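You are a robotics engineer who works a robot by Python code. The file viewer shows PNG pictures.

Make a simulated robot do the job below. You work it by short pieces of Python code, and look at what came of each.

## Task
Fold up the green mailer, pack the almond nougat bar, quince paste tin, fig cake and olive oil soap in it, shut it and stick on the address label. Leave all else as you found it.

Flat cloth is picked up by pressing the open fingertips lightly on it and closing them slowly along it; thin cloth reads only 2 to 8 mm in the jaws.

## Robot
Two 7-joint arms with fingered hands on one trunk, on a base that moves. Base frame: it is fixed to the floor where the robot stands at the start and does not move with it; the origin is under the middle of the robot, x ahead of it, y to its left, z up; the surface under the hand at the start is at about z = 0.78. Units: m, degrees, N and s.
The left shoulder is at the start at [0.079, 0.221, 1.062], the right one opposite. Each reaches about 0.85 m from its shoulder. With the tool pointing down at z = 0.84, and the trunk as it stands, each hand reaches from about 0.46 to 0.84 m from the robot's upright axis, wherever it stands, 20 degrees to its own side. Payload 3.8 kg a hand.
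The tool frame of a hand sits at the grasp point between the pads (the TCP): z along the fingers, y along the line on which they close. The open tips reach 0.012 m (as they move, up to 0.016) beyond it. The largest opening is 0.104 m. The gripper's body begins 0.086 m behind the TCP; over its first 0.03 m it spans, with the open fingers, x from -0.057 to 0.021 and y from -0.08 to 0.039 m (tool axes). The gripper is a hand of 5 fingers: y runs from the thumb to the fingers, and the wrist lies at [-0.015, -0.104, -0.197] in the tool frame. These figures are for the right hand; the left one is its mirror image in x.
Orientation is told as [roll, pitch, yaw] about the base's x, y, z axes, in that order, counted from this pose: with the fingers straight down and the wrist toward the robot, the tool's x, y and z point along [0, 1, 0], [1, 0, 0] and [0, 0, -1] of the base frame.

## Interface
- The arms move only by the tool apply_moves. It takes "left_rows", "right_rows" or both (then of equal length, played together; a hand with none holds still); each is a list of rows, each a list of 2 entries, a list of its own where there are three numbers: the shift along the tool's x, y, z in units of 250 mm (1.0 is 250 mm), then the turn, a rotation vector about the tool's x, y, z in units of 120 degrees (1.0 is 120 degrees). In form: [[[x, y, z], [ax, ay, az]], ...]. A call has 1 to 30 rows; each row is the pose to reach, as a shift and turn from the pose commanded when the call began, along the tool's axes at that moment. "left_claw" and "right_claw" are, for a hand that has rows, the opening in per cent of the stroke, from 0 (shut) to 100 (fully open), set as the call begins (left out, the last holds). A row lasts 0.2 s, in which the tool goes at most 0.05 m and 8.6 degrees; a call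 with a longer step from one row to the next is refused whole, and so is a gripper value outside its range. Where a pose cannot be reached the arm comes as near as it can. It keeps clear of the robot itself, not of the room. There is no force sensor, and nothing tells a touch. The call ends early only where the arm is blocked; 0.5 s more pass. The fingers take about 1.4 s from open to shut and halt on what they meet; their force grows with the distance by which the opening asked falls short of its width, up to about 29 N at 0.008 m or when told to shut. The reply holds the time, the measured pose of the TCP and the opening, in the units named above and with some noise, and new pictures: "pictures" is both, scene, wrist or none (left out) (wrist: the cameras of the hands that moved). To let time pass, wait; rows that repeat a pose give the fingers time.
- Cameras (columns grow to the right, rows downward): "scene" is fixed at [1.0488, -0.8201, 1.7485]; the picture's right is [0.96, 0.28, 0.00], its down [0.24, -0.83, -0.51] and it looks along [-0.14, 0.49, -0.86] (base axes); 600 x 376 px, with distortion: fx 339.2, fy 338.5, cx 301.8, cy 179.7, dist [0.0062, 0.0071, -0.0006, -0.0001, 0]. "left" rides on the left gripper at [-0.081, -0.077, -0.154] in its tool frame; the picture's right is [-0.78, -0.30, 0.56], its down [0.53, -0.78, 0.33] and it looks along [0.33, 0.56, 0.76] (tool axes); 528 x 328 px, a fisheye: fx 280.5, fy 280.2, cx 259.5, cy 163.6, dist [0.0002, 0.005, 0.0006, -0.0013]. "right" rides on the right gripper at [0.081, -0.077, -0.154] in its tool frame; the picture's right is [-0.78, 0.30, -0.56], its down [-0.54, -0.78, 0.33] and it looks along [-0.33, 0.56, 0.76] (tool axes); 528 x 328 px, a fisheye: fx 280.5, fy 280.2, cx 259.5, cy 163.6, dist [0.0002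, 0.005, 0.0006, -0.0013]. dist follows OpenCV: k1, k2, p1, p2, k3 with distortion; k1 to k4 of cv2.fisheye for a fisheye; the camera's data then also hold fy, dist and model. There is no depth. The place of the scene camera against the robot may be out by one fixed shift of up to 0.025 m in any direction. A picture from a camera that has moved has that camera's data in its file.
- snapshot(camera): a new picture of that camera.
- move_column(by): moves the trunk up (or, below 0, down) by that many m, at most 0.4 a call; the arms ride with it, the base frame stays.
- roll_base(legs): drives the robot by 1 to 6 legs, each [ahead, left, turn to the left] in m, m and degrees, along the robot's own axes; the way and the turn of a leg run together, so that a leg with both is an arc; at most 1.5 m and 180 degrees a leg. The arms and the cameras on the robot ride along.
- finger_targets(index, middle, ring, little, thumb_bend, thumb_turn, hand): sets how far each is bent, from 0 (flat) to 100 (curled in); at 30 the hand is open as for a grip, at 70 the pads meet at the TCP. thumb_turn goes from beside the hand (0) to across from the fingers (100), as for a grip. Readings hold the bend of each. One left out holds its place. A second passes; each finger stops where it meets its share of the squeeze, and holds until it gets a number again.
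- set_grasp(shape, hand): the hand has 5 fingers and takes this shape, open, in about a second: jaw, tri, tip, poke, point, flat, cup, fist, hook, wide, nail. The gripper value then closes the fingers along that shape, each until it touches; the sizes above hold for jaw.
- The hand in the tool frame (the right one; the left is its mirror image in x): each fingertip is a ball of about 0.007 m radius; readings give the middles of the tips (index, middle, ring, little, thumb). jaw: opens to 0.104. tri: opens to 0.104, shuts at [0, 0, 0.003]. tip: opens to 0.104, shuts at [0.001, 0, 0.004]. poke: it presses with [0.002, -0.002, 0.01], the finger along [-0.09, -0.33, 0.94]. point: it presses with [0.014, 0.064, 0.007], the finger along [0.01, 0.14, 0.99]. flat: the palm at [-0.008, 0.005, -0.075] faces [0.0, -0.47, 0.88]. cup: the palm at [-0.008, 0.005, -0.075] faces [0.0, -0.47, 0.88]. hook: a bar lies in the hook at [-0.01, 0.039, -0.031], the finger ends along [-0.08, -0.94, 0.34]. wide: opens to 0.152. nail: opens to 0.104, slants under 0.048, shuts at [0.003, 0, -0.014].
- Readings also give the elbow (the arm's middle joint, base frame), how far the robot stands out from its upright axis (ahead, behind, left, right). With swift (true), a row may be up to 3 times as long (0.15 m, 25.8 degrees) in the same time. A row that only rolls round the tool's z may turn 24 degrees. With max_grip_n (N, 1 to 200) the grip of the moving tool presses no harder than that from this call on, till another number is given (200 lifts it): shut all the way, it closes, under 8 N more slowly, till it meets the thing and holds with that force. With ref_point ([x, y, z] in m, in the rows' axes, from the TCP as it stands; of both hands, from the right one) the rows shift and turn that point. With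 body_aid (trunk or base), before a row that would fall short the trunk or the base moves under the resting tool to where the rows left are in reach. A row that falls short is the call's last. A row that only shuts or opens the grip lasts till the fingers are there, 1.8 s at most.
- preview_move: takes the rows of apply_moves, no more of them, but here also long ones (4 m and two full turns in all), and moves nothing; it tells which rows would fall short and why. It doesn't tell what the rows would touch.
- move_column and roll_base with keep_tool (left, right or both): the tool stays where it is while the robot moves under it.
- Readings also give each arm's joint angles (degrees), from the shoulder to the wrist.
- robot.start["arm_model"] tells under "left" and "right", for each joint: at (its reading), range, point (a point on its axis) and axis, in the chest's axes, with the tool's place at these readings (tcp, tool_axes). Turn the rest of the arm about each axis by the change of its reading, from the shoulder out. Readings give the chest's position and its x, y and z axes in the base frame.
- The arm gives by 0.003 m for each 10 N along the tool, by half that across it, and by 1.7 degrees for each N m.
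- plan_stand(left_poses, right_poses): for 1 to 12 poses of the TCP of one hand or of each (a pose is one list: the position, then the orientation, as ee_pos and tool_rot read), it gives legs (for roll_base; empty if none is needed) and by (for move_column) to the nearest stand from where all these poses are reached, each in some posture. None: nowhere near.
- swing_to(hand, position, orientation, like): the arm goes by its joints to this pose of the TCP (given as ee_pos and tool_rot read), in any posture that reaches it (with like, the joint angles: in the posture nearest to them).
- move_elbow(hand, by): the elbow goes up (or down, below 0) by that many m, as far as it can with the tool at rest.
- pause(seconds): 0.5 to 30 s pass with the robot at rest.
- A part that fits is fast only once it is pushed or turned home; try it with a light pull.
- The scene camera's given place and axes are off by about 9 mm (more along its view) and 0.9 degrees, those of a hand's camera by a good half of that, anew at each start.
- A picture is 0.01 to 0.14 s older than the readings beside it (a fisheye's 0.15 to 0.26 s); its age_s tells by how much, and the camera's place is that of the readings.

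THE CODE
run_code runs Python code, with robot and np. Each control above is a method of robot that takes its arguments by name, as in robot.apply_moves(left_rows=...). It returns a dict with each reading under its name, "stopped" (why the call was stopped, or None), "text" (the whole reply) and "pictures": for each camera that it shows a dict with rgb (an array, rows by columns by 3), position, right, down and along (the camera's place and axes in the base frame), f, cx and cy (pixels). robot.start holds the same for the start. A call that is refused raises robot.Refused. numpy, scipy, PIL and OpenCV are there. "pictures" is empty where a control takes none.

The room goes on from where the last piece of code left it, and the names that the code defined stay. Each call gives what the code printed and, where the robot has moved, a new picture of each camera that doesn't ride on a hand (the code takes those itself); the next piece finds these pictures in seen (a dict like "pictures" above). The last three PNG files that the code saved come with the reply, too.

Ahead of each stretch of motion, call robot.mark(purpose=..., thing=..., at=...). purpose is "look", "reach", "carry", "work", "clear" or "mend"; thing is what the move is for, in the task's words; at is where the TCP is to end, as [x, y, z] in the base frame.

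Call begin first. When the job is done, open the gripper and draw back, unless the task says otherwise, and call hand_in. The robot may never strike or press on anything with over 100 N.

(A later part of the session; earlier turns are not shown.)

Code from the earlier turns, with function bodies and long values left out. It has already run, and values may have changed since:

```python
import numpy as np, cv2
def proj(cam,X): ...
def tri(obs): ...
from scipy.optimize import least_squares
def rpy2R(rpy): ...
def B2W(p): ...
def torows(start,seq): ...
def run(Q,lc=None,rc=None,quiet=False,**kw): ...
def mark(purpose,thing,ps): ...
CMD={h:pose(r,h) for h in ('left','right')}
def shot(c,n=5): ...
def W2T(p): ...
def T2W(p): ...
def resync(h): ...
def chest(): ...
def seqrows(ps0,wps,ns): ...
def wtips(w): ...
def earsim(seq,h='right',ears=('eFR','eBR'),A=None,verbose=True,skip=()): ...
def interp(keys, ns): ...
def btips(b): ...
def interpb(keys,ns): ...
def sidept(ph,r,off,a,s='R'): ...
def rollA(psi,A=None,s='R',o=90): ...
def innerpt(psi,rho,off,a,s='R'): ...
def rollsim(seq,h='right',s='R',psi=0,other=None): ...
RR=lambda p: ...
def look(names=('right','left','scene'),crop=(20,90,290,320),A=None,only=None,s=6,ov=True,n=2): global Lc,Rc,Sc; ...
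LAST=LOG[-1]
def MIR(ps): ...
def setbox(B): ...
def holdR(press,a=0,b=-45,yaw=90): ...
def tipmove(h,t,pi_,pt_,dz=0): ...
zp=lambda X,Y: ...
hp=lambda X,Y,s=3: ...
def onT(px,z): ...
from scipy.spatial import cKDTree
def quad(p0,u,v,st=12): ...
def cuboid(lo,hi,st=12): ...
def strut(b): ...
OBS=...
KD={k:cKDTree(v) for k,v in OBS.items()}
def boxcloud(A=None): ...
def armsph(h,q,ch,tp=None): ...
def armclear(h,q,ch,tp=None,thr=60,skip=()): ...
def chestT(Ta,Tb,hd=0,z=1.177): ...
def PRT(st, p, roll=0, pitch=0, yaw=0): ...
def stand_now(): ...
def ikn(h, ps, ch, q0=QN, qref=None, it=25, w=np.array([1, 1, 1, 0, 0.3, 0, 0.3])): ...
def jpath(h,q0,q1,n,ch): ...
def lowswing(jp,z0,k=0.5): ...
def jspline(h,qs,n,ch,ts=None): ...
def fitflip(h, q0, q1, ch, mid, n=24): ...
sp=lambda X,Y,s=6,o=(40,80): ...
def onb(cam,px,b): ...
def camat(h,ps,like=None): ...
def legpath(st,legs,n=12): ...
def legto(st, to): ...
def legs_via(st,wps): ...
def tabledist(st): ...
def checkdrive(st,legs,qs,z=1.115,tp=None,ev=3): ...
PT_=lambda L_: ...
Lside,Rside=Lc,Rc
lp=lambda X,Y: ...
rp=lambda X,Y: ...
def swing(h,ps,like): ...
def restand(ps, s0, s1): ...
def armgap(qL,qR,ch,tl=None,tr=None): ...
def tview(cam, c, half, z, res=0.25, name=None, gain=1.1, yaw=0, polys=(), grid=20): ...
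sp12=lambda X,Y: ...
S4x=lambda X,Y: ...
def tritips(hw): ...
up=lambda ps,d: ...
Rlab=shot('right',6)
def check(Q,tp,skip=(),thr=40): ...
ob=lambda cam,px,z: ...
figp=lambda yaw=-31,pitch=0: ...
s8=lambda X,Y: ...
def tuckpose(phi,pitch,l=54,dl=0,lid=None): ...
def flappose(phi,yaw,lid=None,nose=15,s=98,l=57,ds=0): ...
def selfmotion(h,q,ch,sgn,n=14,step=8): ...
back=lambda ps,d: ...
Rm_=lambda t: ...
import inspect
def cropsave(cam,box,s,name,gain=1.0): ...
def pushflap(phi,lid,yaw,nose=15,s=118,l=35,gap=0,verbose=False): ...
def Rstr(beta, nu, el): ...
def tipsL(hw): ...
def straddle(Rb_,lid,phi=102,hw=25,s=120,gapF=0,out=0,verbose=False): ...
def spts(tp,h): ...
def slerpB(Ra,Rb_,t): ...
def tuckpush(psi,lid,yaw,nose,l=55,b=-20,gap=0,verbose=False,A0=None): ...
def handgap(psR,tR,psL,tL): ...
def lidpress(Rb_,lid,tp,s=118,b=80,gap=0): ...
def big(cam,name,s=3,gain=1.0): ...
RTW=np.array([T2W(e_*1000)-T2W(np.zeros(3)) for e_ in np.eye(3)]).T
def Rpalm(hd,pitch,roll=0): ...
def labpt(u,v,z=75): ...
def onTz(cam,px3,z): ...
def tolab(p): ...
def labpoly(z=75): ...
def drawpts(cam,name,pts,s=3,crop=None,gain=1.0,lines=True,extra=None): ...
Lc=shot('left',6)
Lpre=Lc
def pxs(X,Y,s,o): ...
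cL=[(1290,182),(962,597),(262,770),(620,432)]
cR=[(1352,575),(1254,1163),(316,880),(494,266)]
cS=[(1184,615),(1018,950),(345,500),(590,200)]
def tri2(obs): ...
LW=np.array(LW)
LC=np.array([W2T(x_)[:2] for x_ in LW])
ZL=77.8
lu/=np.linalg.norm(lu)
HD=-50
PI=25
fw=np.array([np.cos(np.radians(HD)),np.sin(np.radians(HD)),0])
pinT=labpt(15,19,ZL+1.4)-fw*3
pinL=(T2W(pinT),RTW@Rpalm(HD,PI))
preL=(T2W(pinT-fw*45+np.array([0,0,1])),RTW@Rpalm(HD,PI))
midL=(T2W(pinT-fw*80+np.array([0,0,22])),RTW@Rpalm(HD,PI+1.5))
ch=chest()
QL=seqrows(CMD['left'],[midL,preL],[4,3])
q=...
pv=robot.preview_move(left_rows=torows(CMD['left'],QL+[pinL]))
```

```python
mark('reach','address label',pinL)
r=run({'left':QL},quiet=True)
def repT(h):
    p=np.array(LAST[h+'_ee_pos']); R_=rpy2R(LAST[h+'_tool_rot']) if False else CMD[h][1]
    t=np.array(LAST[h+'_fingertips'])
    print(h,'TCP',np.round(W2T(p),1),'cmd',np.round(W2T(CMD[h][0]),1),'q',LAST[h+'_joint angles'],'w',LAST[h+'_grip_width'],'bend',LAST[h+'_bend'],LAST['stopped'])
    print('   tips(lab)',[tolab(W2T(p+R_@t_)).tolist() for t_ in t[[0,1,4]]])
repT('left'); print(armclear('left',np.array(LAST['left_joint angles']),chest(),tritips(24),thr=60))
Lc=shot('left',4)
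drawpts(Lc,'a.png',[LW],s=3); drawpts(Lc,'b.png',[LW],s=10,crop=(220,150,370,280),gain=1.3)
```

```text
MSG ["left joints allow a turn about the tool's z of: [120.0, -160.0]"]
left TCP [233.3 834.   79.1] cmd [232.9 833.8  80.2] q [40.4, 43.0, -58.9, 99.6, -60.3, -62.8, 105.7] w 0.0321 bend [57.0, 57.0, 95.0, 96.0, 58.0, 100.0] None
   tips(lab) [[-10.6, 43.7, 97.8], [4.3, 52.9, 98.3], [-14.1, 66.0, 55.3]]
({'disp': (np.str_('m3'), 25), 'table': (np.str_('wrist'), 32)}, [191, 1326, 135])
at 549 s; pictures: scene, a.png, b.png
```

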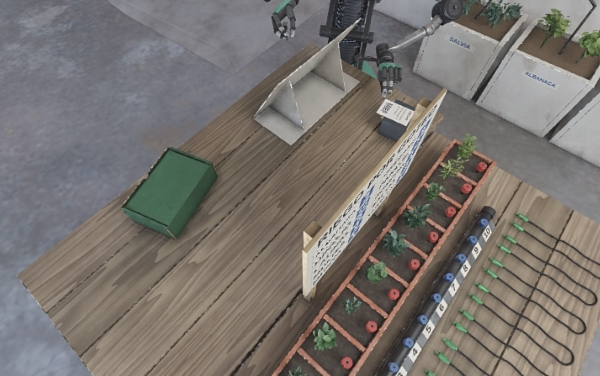

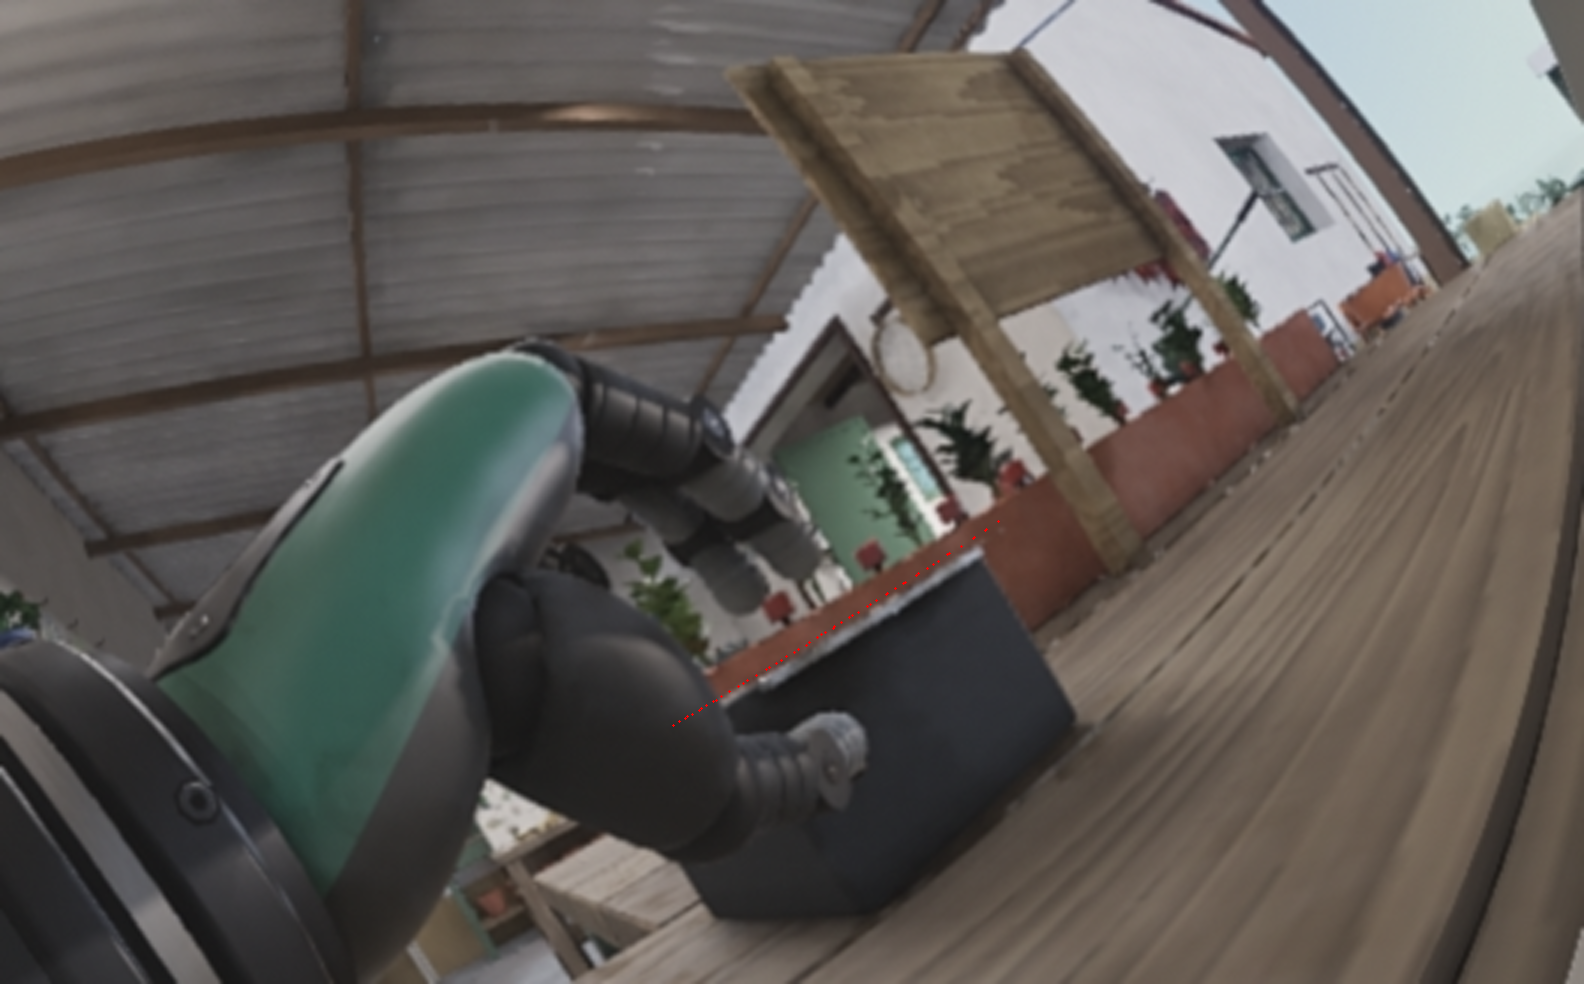

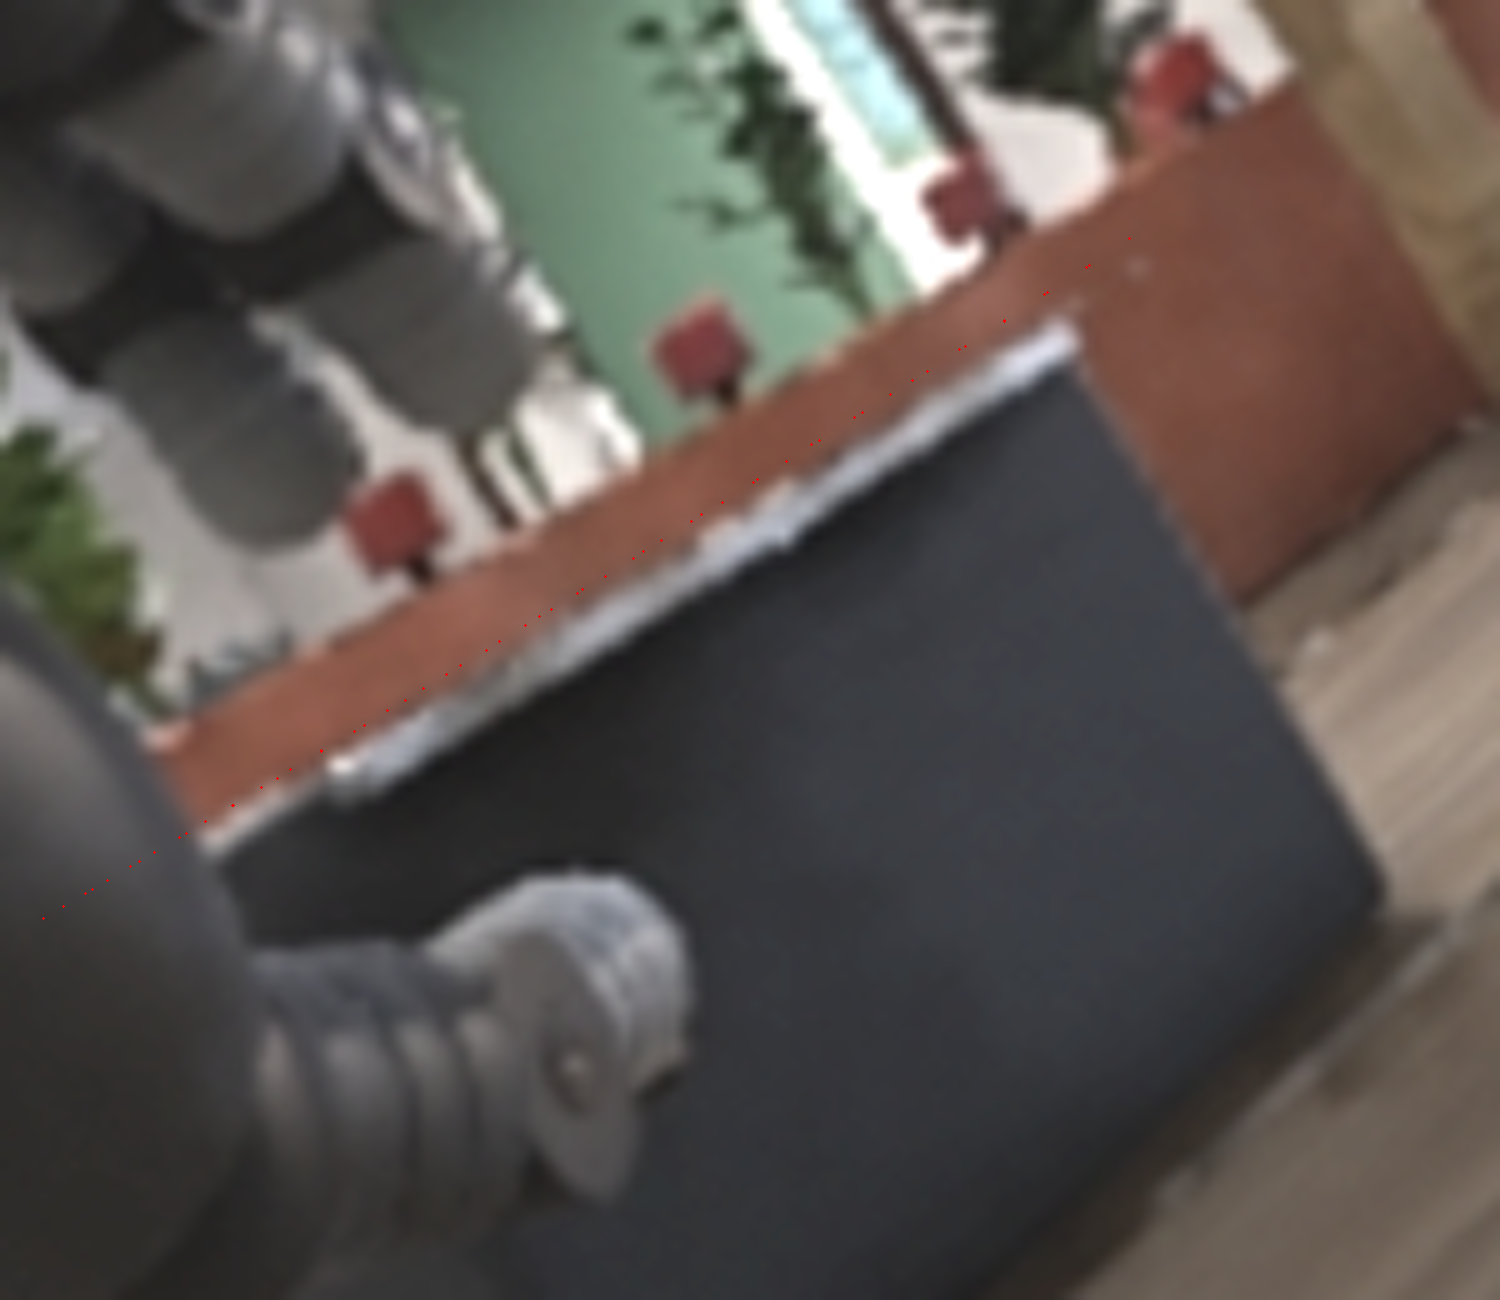

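```python
ZL=76; 
pinT=labpt(15,19,ZL+2.2)-fw*3
pinL=(T2W(pinT),RTW@Rpalm(HD,PI))
r=run({'left':seqrows(CMD['left'],[pinL],[4])},quiet=True)
repT('left'); print(armclear('left',np.array(LAST['left_joint angles']),chest(),tritips(24),thr=60))
Lc=shot('left',4); Sc=shot('scene',4)
LW=np.array([T2W(np.r_[c_,ZL]) for c_ in LC])
drawpts(Lc,'a.png',[LW],s=3); drawpts(Lc,'b.png',[LW],s=10,crop=(210,150,360,280),gain=1.3); drawpts(Sc,'c.png',[LW],s=10,crop=(345,40,445,150),gain=1.1)
```

```text
MSG ["left joints allow a turn about the tool's z of: [110.0, -170.0]"]
left TCP [260.9 798.3  76.8] cmd [261.8 799.3  78.2] q [44.7, 38.6, -57.7, 89.4, -60.8, -57.0, 108.3] w 0.0321 bend [57.0, 57.0, 95.0, 96.0, 58.0, 100.0] None
   tips(lab) [[12.2, 4.7, 95.5], [27.1, 13.9, 96.0], [8.8, 27.0, 53.0]]
({'stand': (np.str_('cam'), 55), 'disp': (np.str_('r2'), 9), 'table': (np.str_('fore'), 19)}, [185, 1298, 134])
at 551 s; pictures: scene, a.png, b.png, c.png
```

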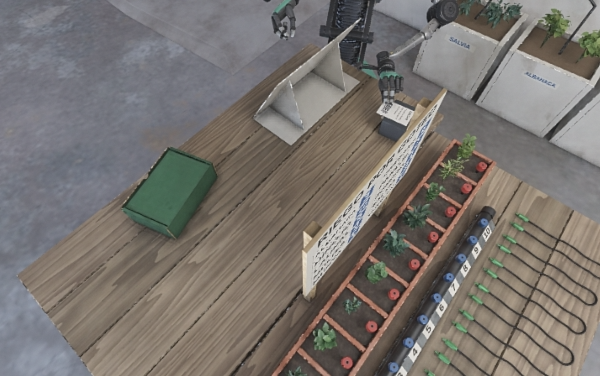

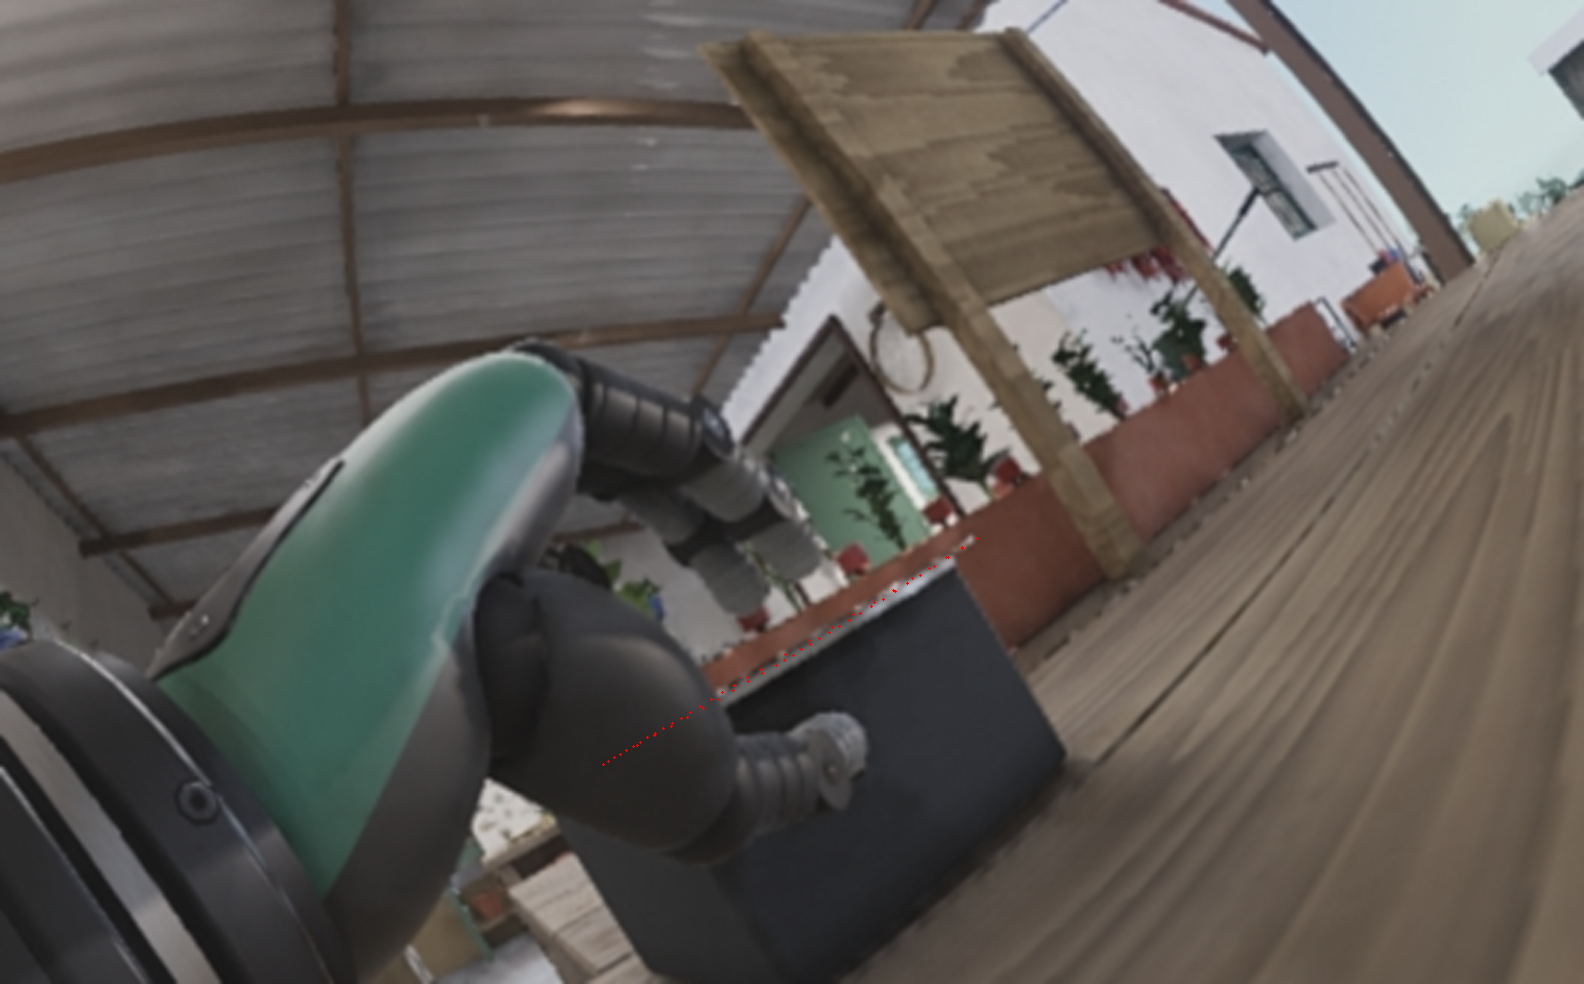

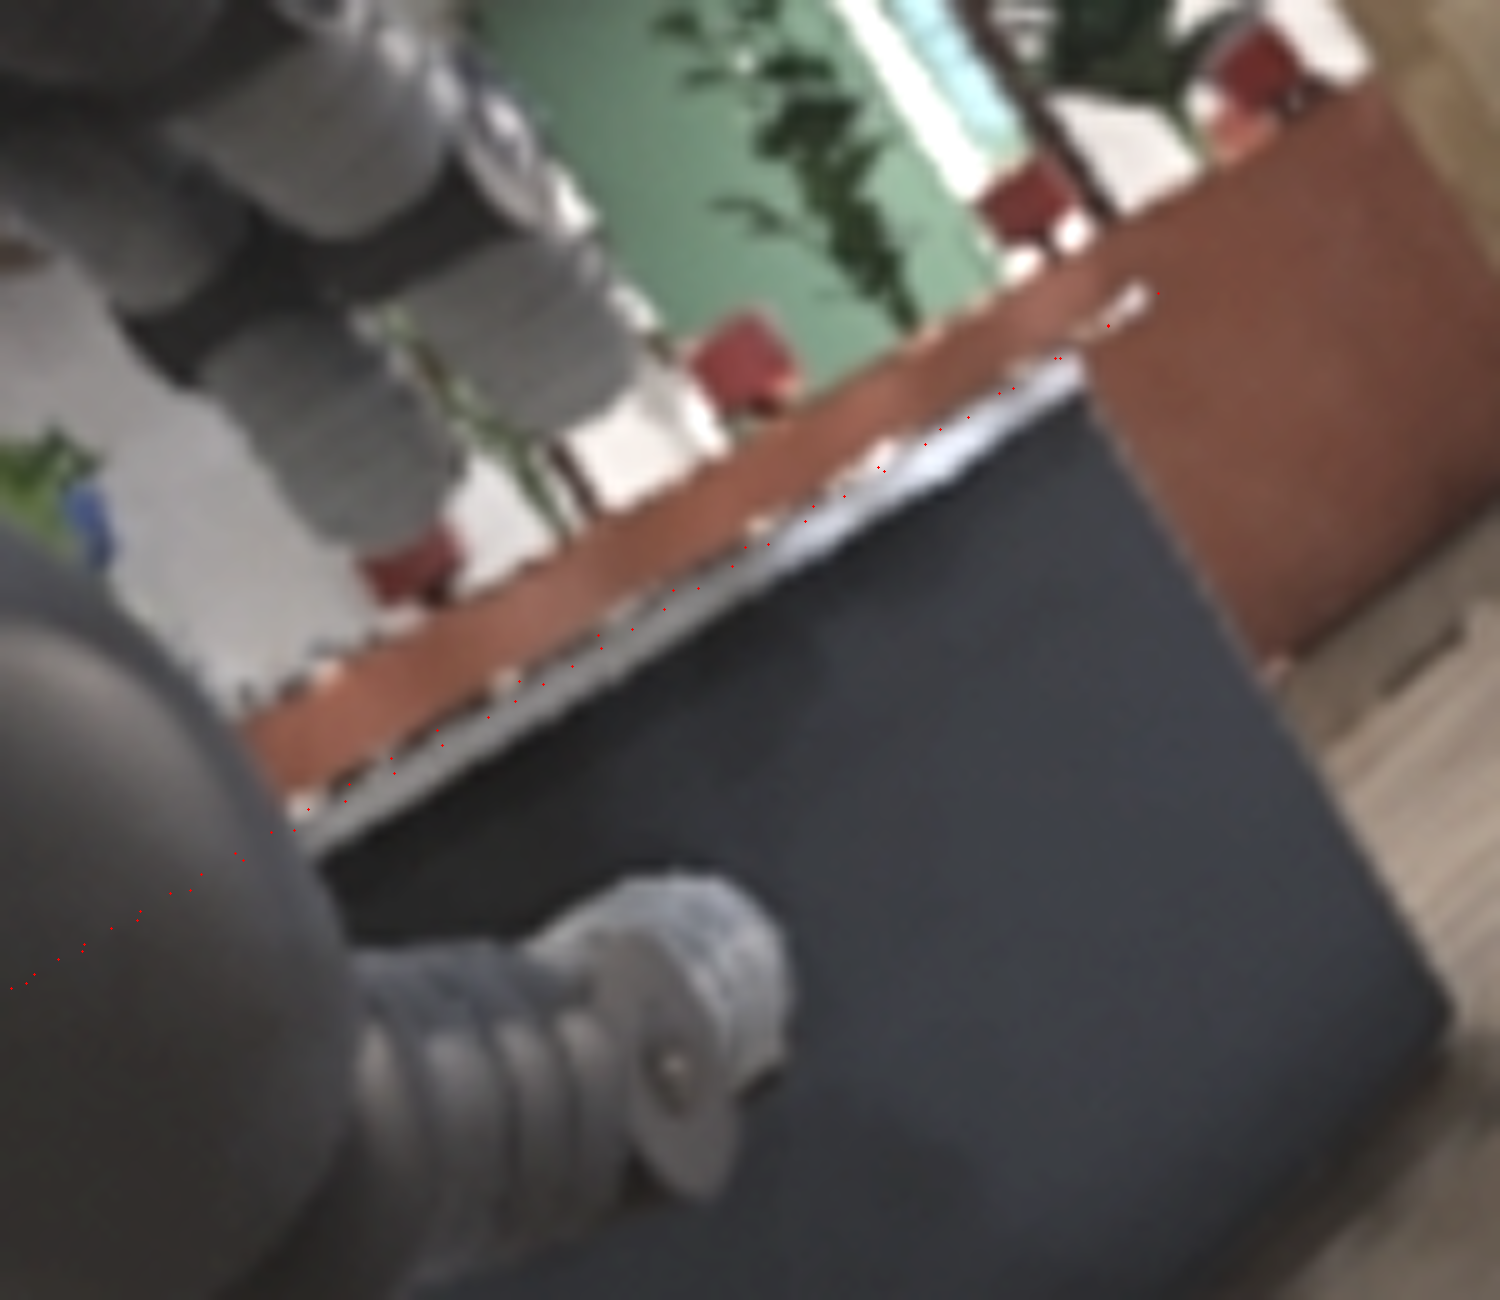

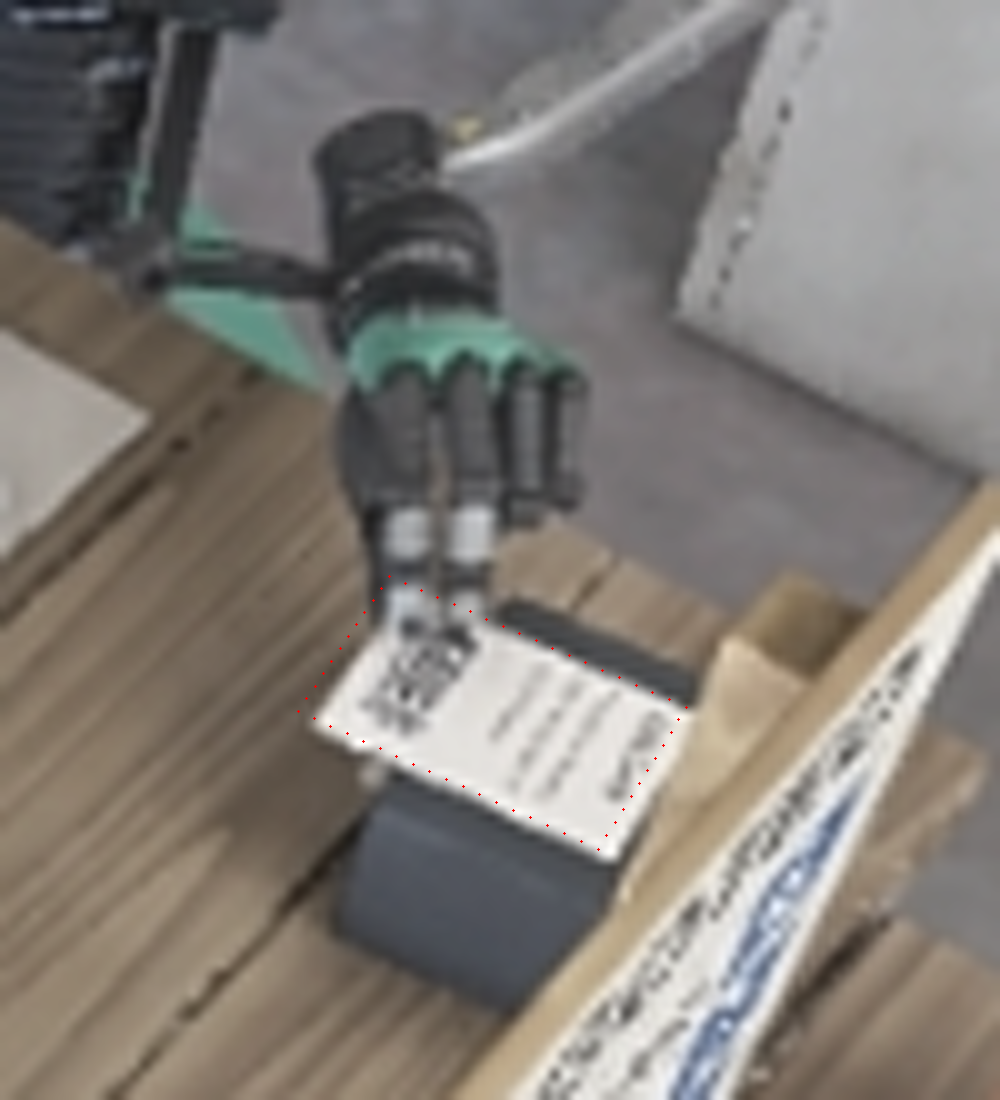

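```python
r=run({'left':[CMD['left']]},lc=0,quiet=True,max_grip_n=8)
repT('left')
Lc=shot('left',3); Sc=shot('scene',4)
drawpts(Lc,'a.png',[LW],s=3); drawpts(Sc,'c.png',[LW],s=10,crop=(345,40,445,150),gain=1.1)
```

```text
MSG ["left joints allow a turn about the tool's z of: [110.0, -170.0]"]
left TCP [262.  799.6  78. ] cmd [261.8 799.3  78.2] q [44.7, 38.6, -57.8, 89.6, -60.9, -57.2, 108.3] w 0.0 bend [69.0, 69.0, 96.0, 97.0, 71.0, 100.0] None
   tips(lab) [[9.5, 10.6, 82.7], [25.1, 19.7, 82.0], [13.5, 22.5, 69.6]]
at 552 s; pictures: scene, a.png, c.png
```

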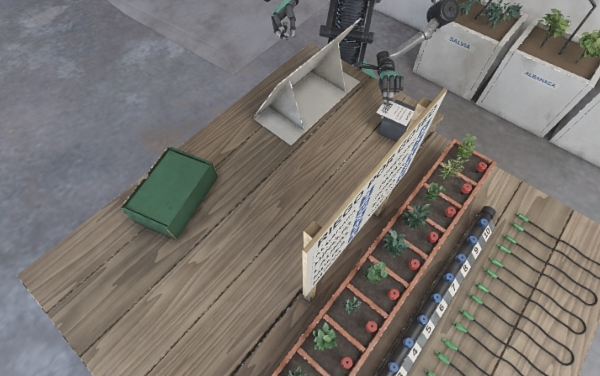

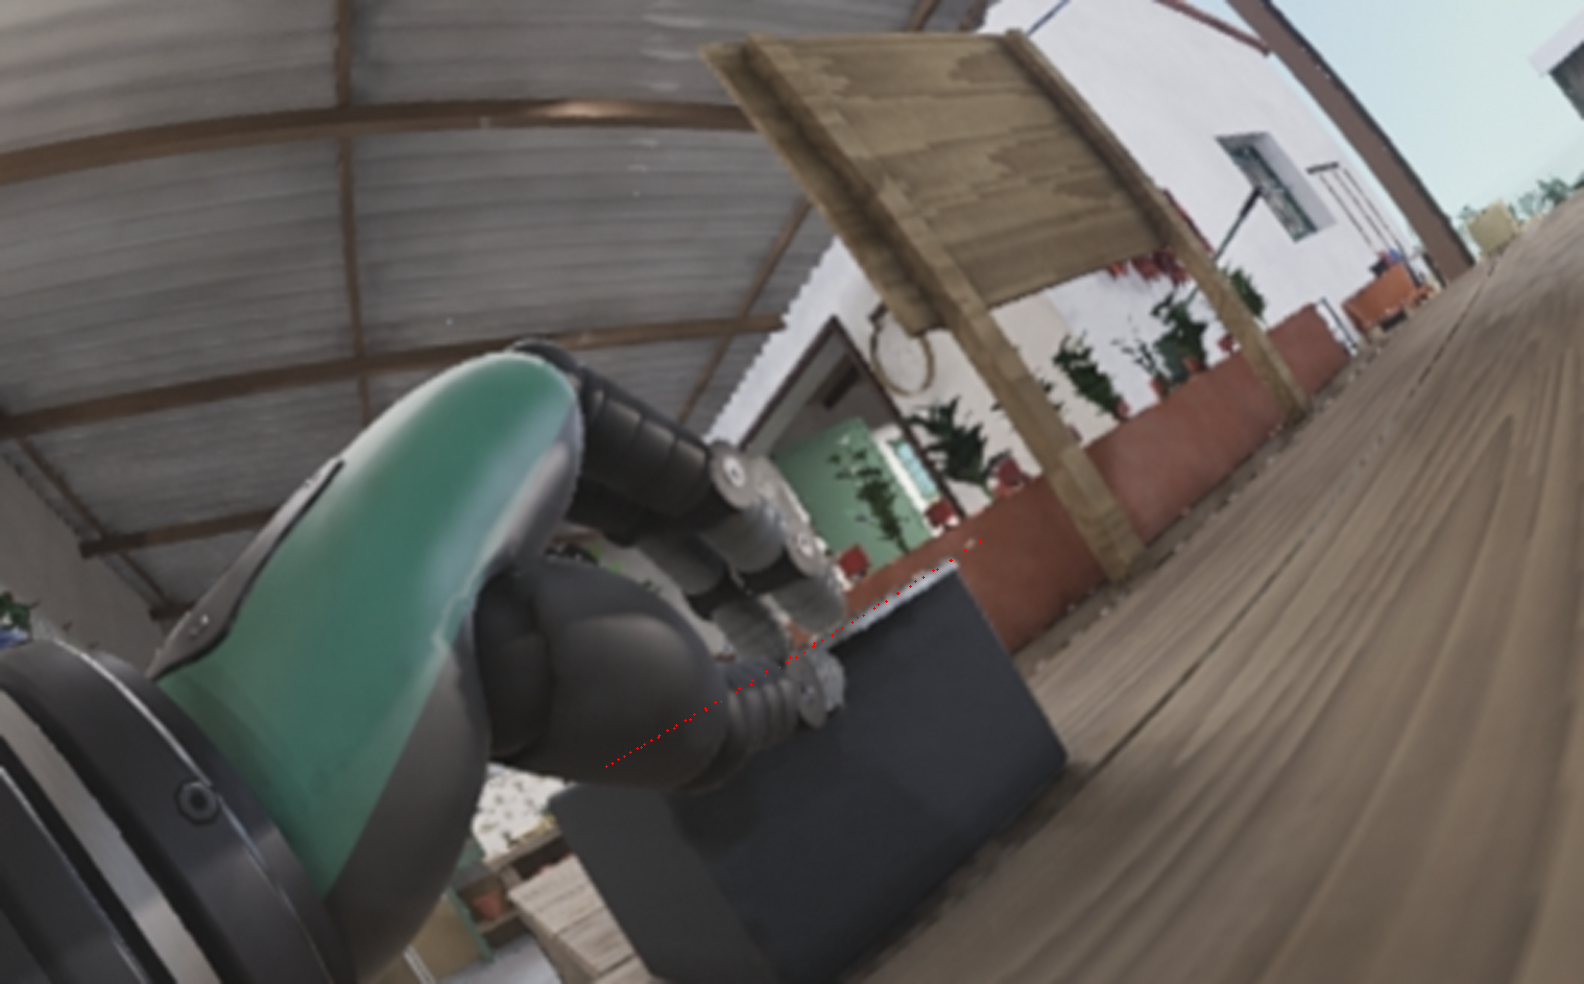

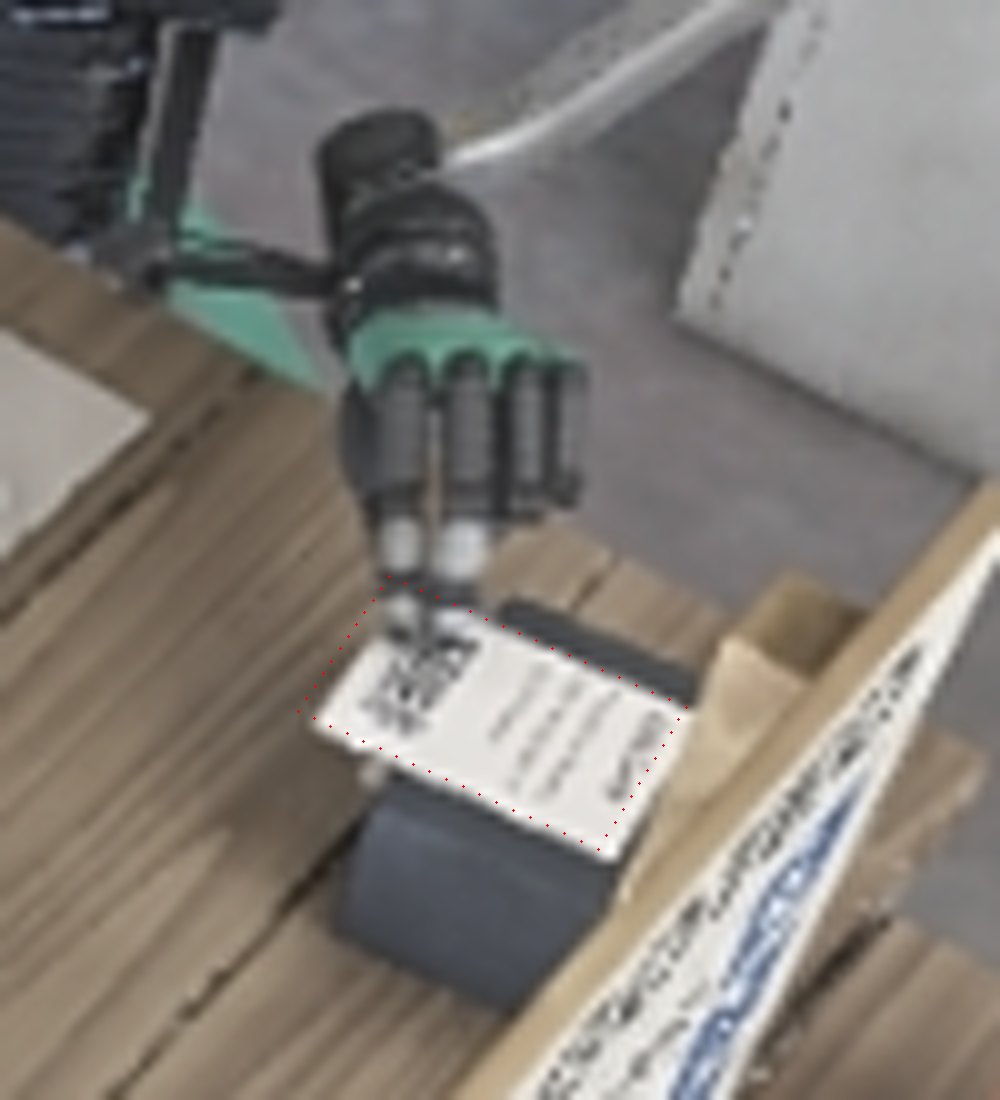

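```python
U3=np.r_[lu,0]
p1=(T2W(pinT-U3*14+np.array([0,0,6])),RTW@Rpalm(HD,PI-1))
mark('carry','address label',(B2W(np.array([-0.045,0,0.12])),np.eye(3)))
r=run({'left':seqrows(CMD['left'],[p1],[4])},lc=0,quiet=True,max_grip_n=12)
repT('left')
Lc=shot('left',2); Sc=shot('scene',3)
drawpts(Lc,'a.png',[LW],s=3); drawpts(Sc,'c.png',[LW],s=10,crop=(345,40,445,150),gain=1.1)
```

```text
MSG ["left joints allow a turn about the tool's z of: [120.0, -160.0]"]
left TCP [248.3 797.1  83.1] cmd [247.9 797.5  84.2] q [45.4, 37.8, -59.4, 90.4, -61.5, -59.5, 107.5] w 0.0008 bend [71.0, 70.0, 100.0, 100.0, 69.0, 100.0] None
   tips(lab) [[-3.6, 13.1, 86.4], [10.9, 21.6, 86.6], [-0.6, 21.6, 76.0]]
at 554 s; pictures: scene, a.png, c.png
```

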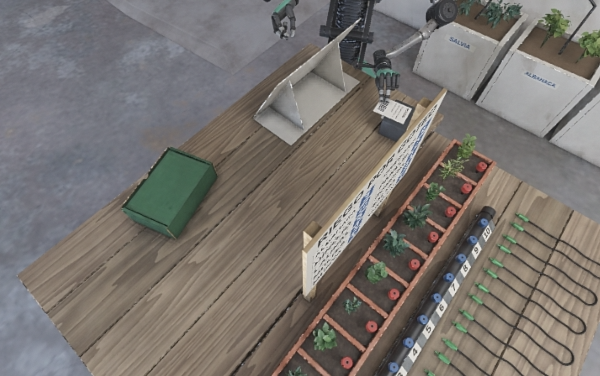

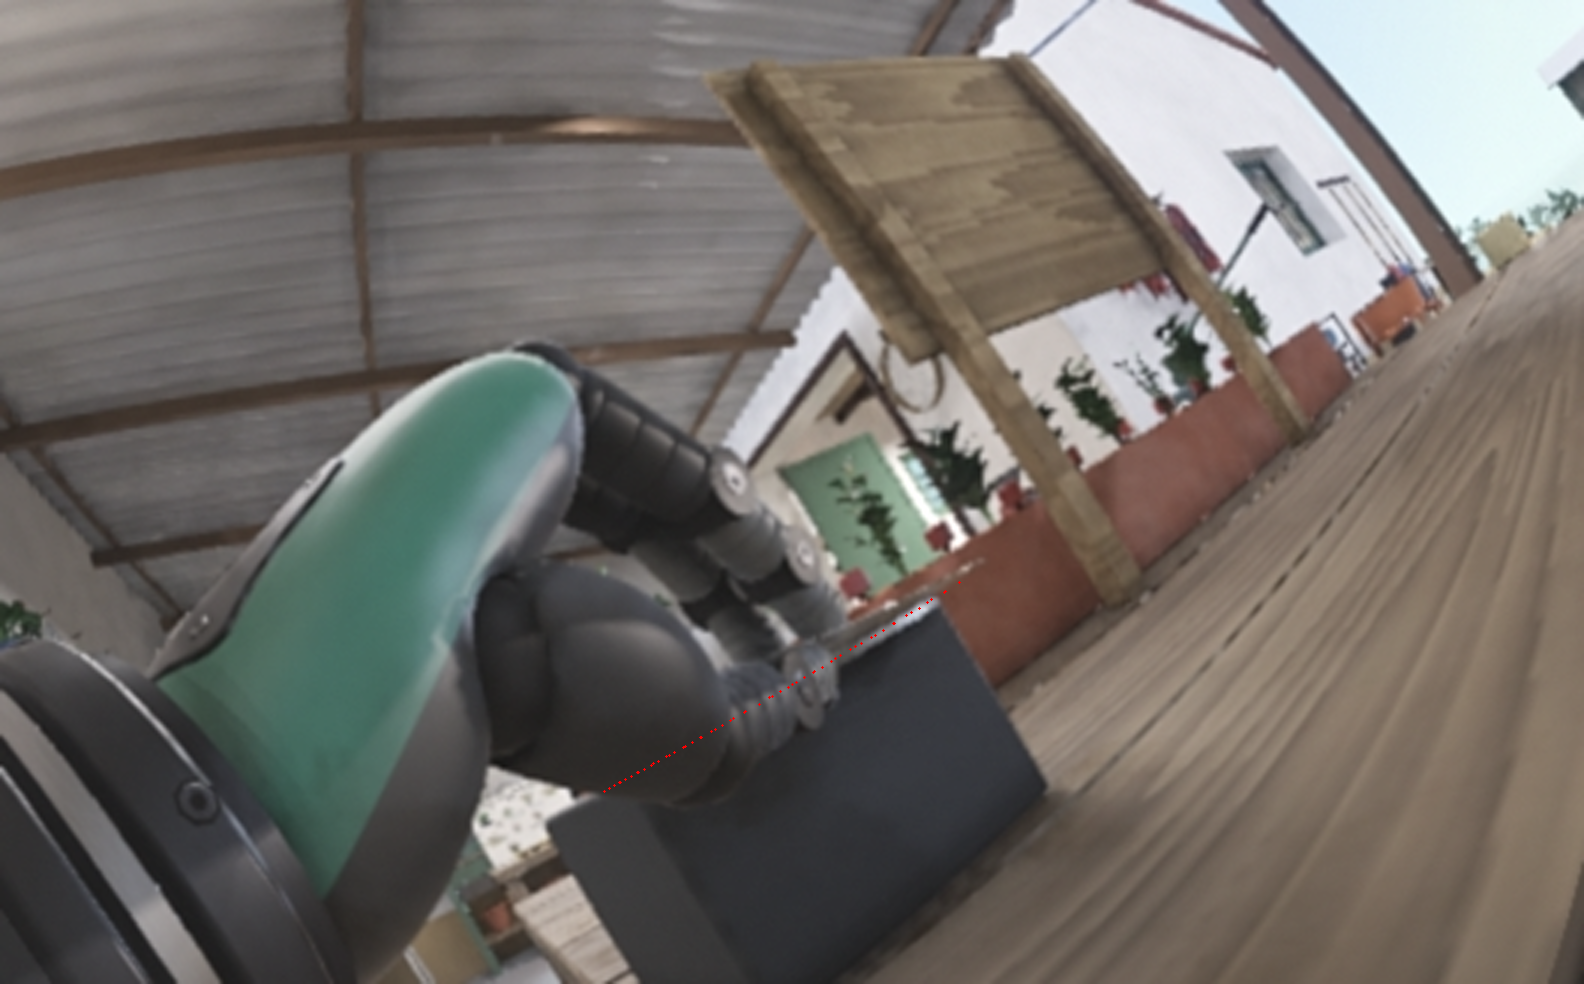

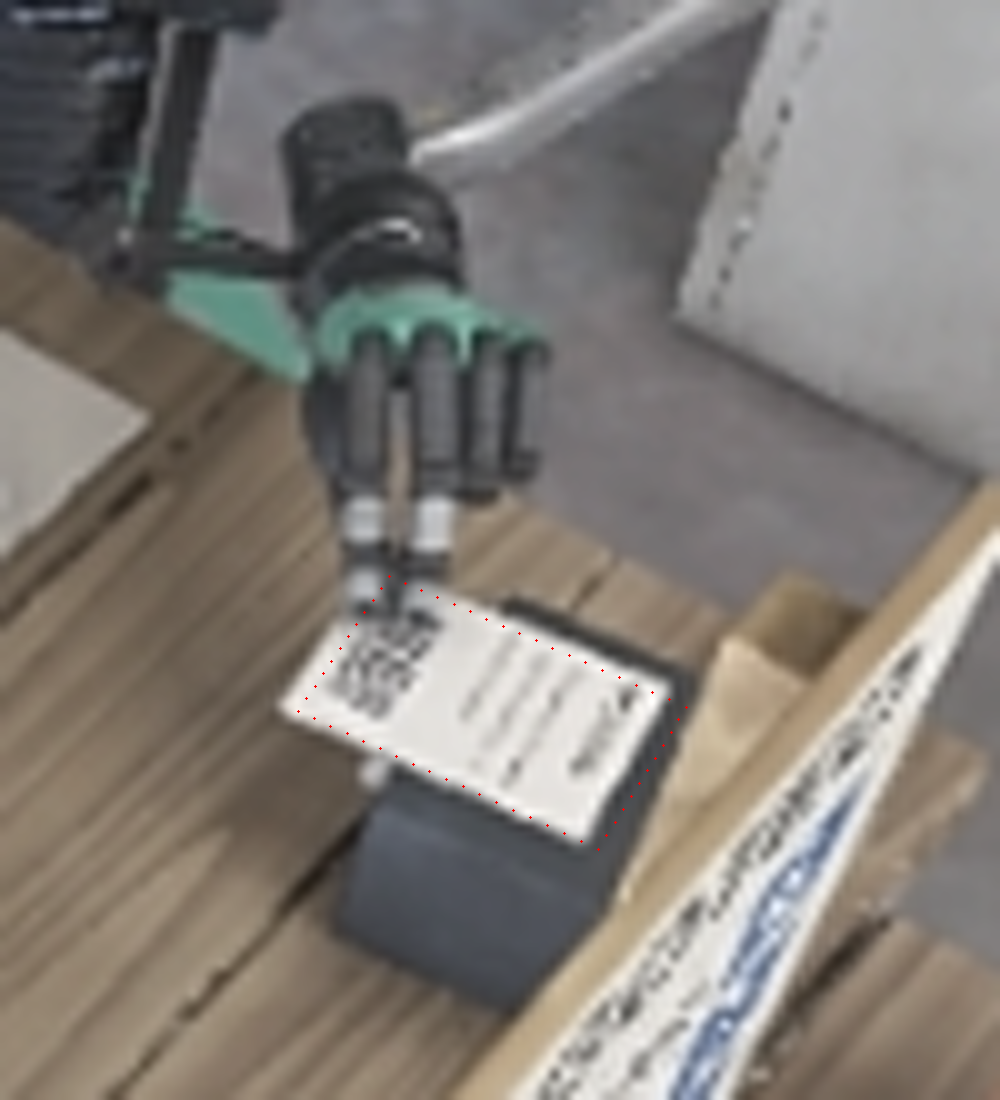

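```python
w1=(T2W(np.array([240,806,112.])),RTW@Rpalm(HD,23))
w2=(T2W(np.array([222,845,150.])),RTW@Rpalm(HD,22))
w3=(T2W(np.array([200,885,172.])),RTW@Rpalm(HD,22))
QL=seqrows(CMD['left'],[w1,w2,w3],[3,3,3]); q=np.array(LAST['left_joint angles']); ch=chest()
for p_ in QL[2::3]:
    res=ikn('left',p_,ch,q,q,it=40); q=np.array(res[2]); print(np.round(W2T(p_[0])),res,armclear('left',q,ch,tritips(7),thr=70))
r=run({'left':QL},quiet=True)
repT('left')
Lc=shot('left',3); Sc=shot('scene',4)
drawpts(Lc,'a.png',[],s=3); drawpts(Sc,'c.png',[],s=10,crop=(335,10,445,150),gain=1.1)
```

```text
[240. 806. 112.] (0, 0, [45, 40, -59, 96, -59, -61, 104]) ({'stand': (np.str_('cam'), 55), 'disp': (np.str_('m3'), 33), 'table': (np.str_('fore'), 38)}, [189, 1302, 138])
[222. 845. 150.] (0, 0, [43, 47, -58, 110, -55, -66, 98]) ({'stand': (np.str_('cam'), 49)}, [206, 1331, 152])
[200. 885. 172.] (0, 0, [41, 53, -58, 122, -53, -72, 95]) ({'stand': (np.str_('cam'), 59)}, [217, 1357, 166])
MSG ["left joints allow a turn about the tool's z of: [310.0, -160.0]"]
left TCP [200.5 884.4 170.9] cmd [200. 885. 172.] q [37.9, 52.4, -54.9, 122.2, -54.2, -70.3, 93.9] w 0.0004 bend [70.0, 71.0, 100.0, 100.0, 71.0, 100.0] None
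   tips(lab) [[-40.8, 105.5, 176.2], [-25.6, 114.0, 173.8], [-35.8, 114.0, 165.6]]
at 556 s; pictures: scene, a.png, c.png
```

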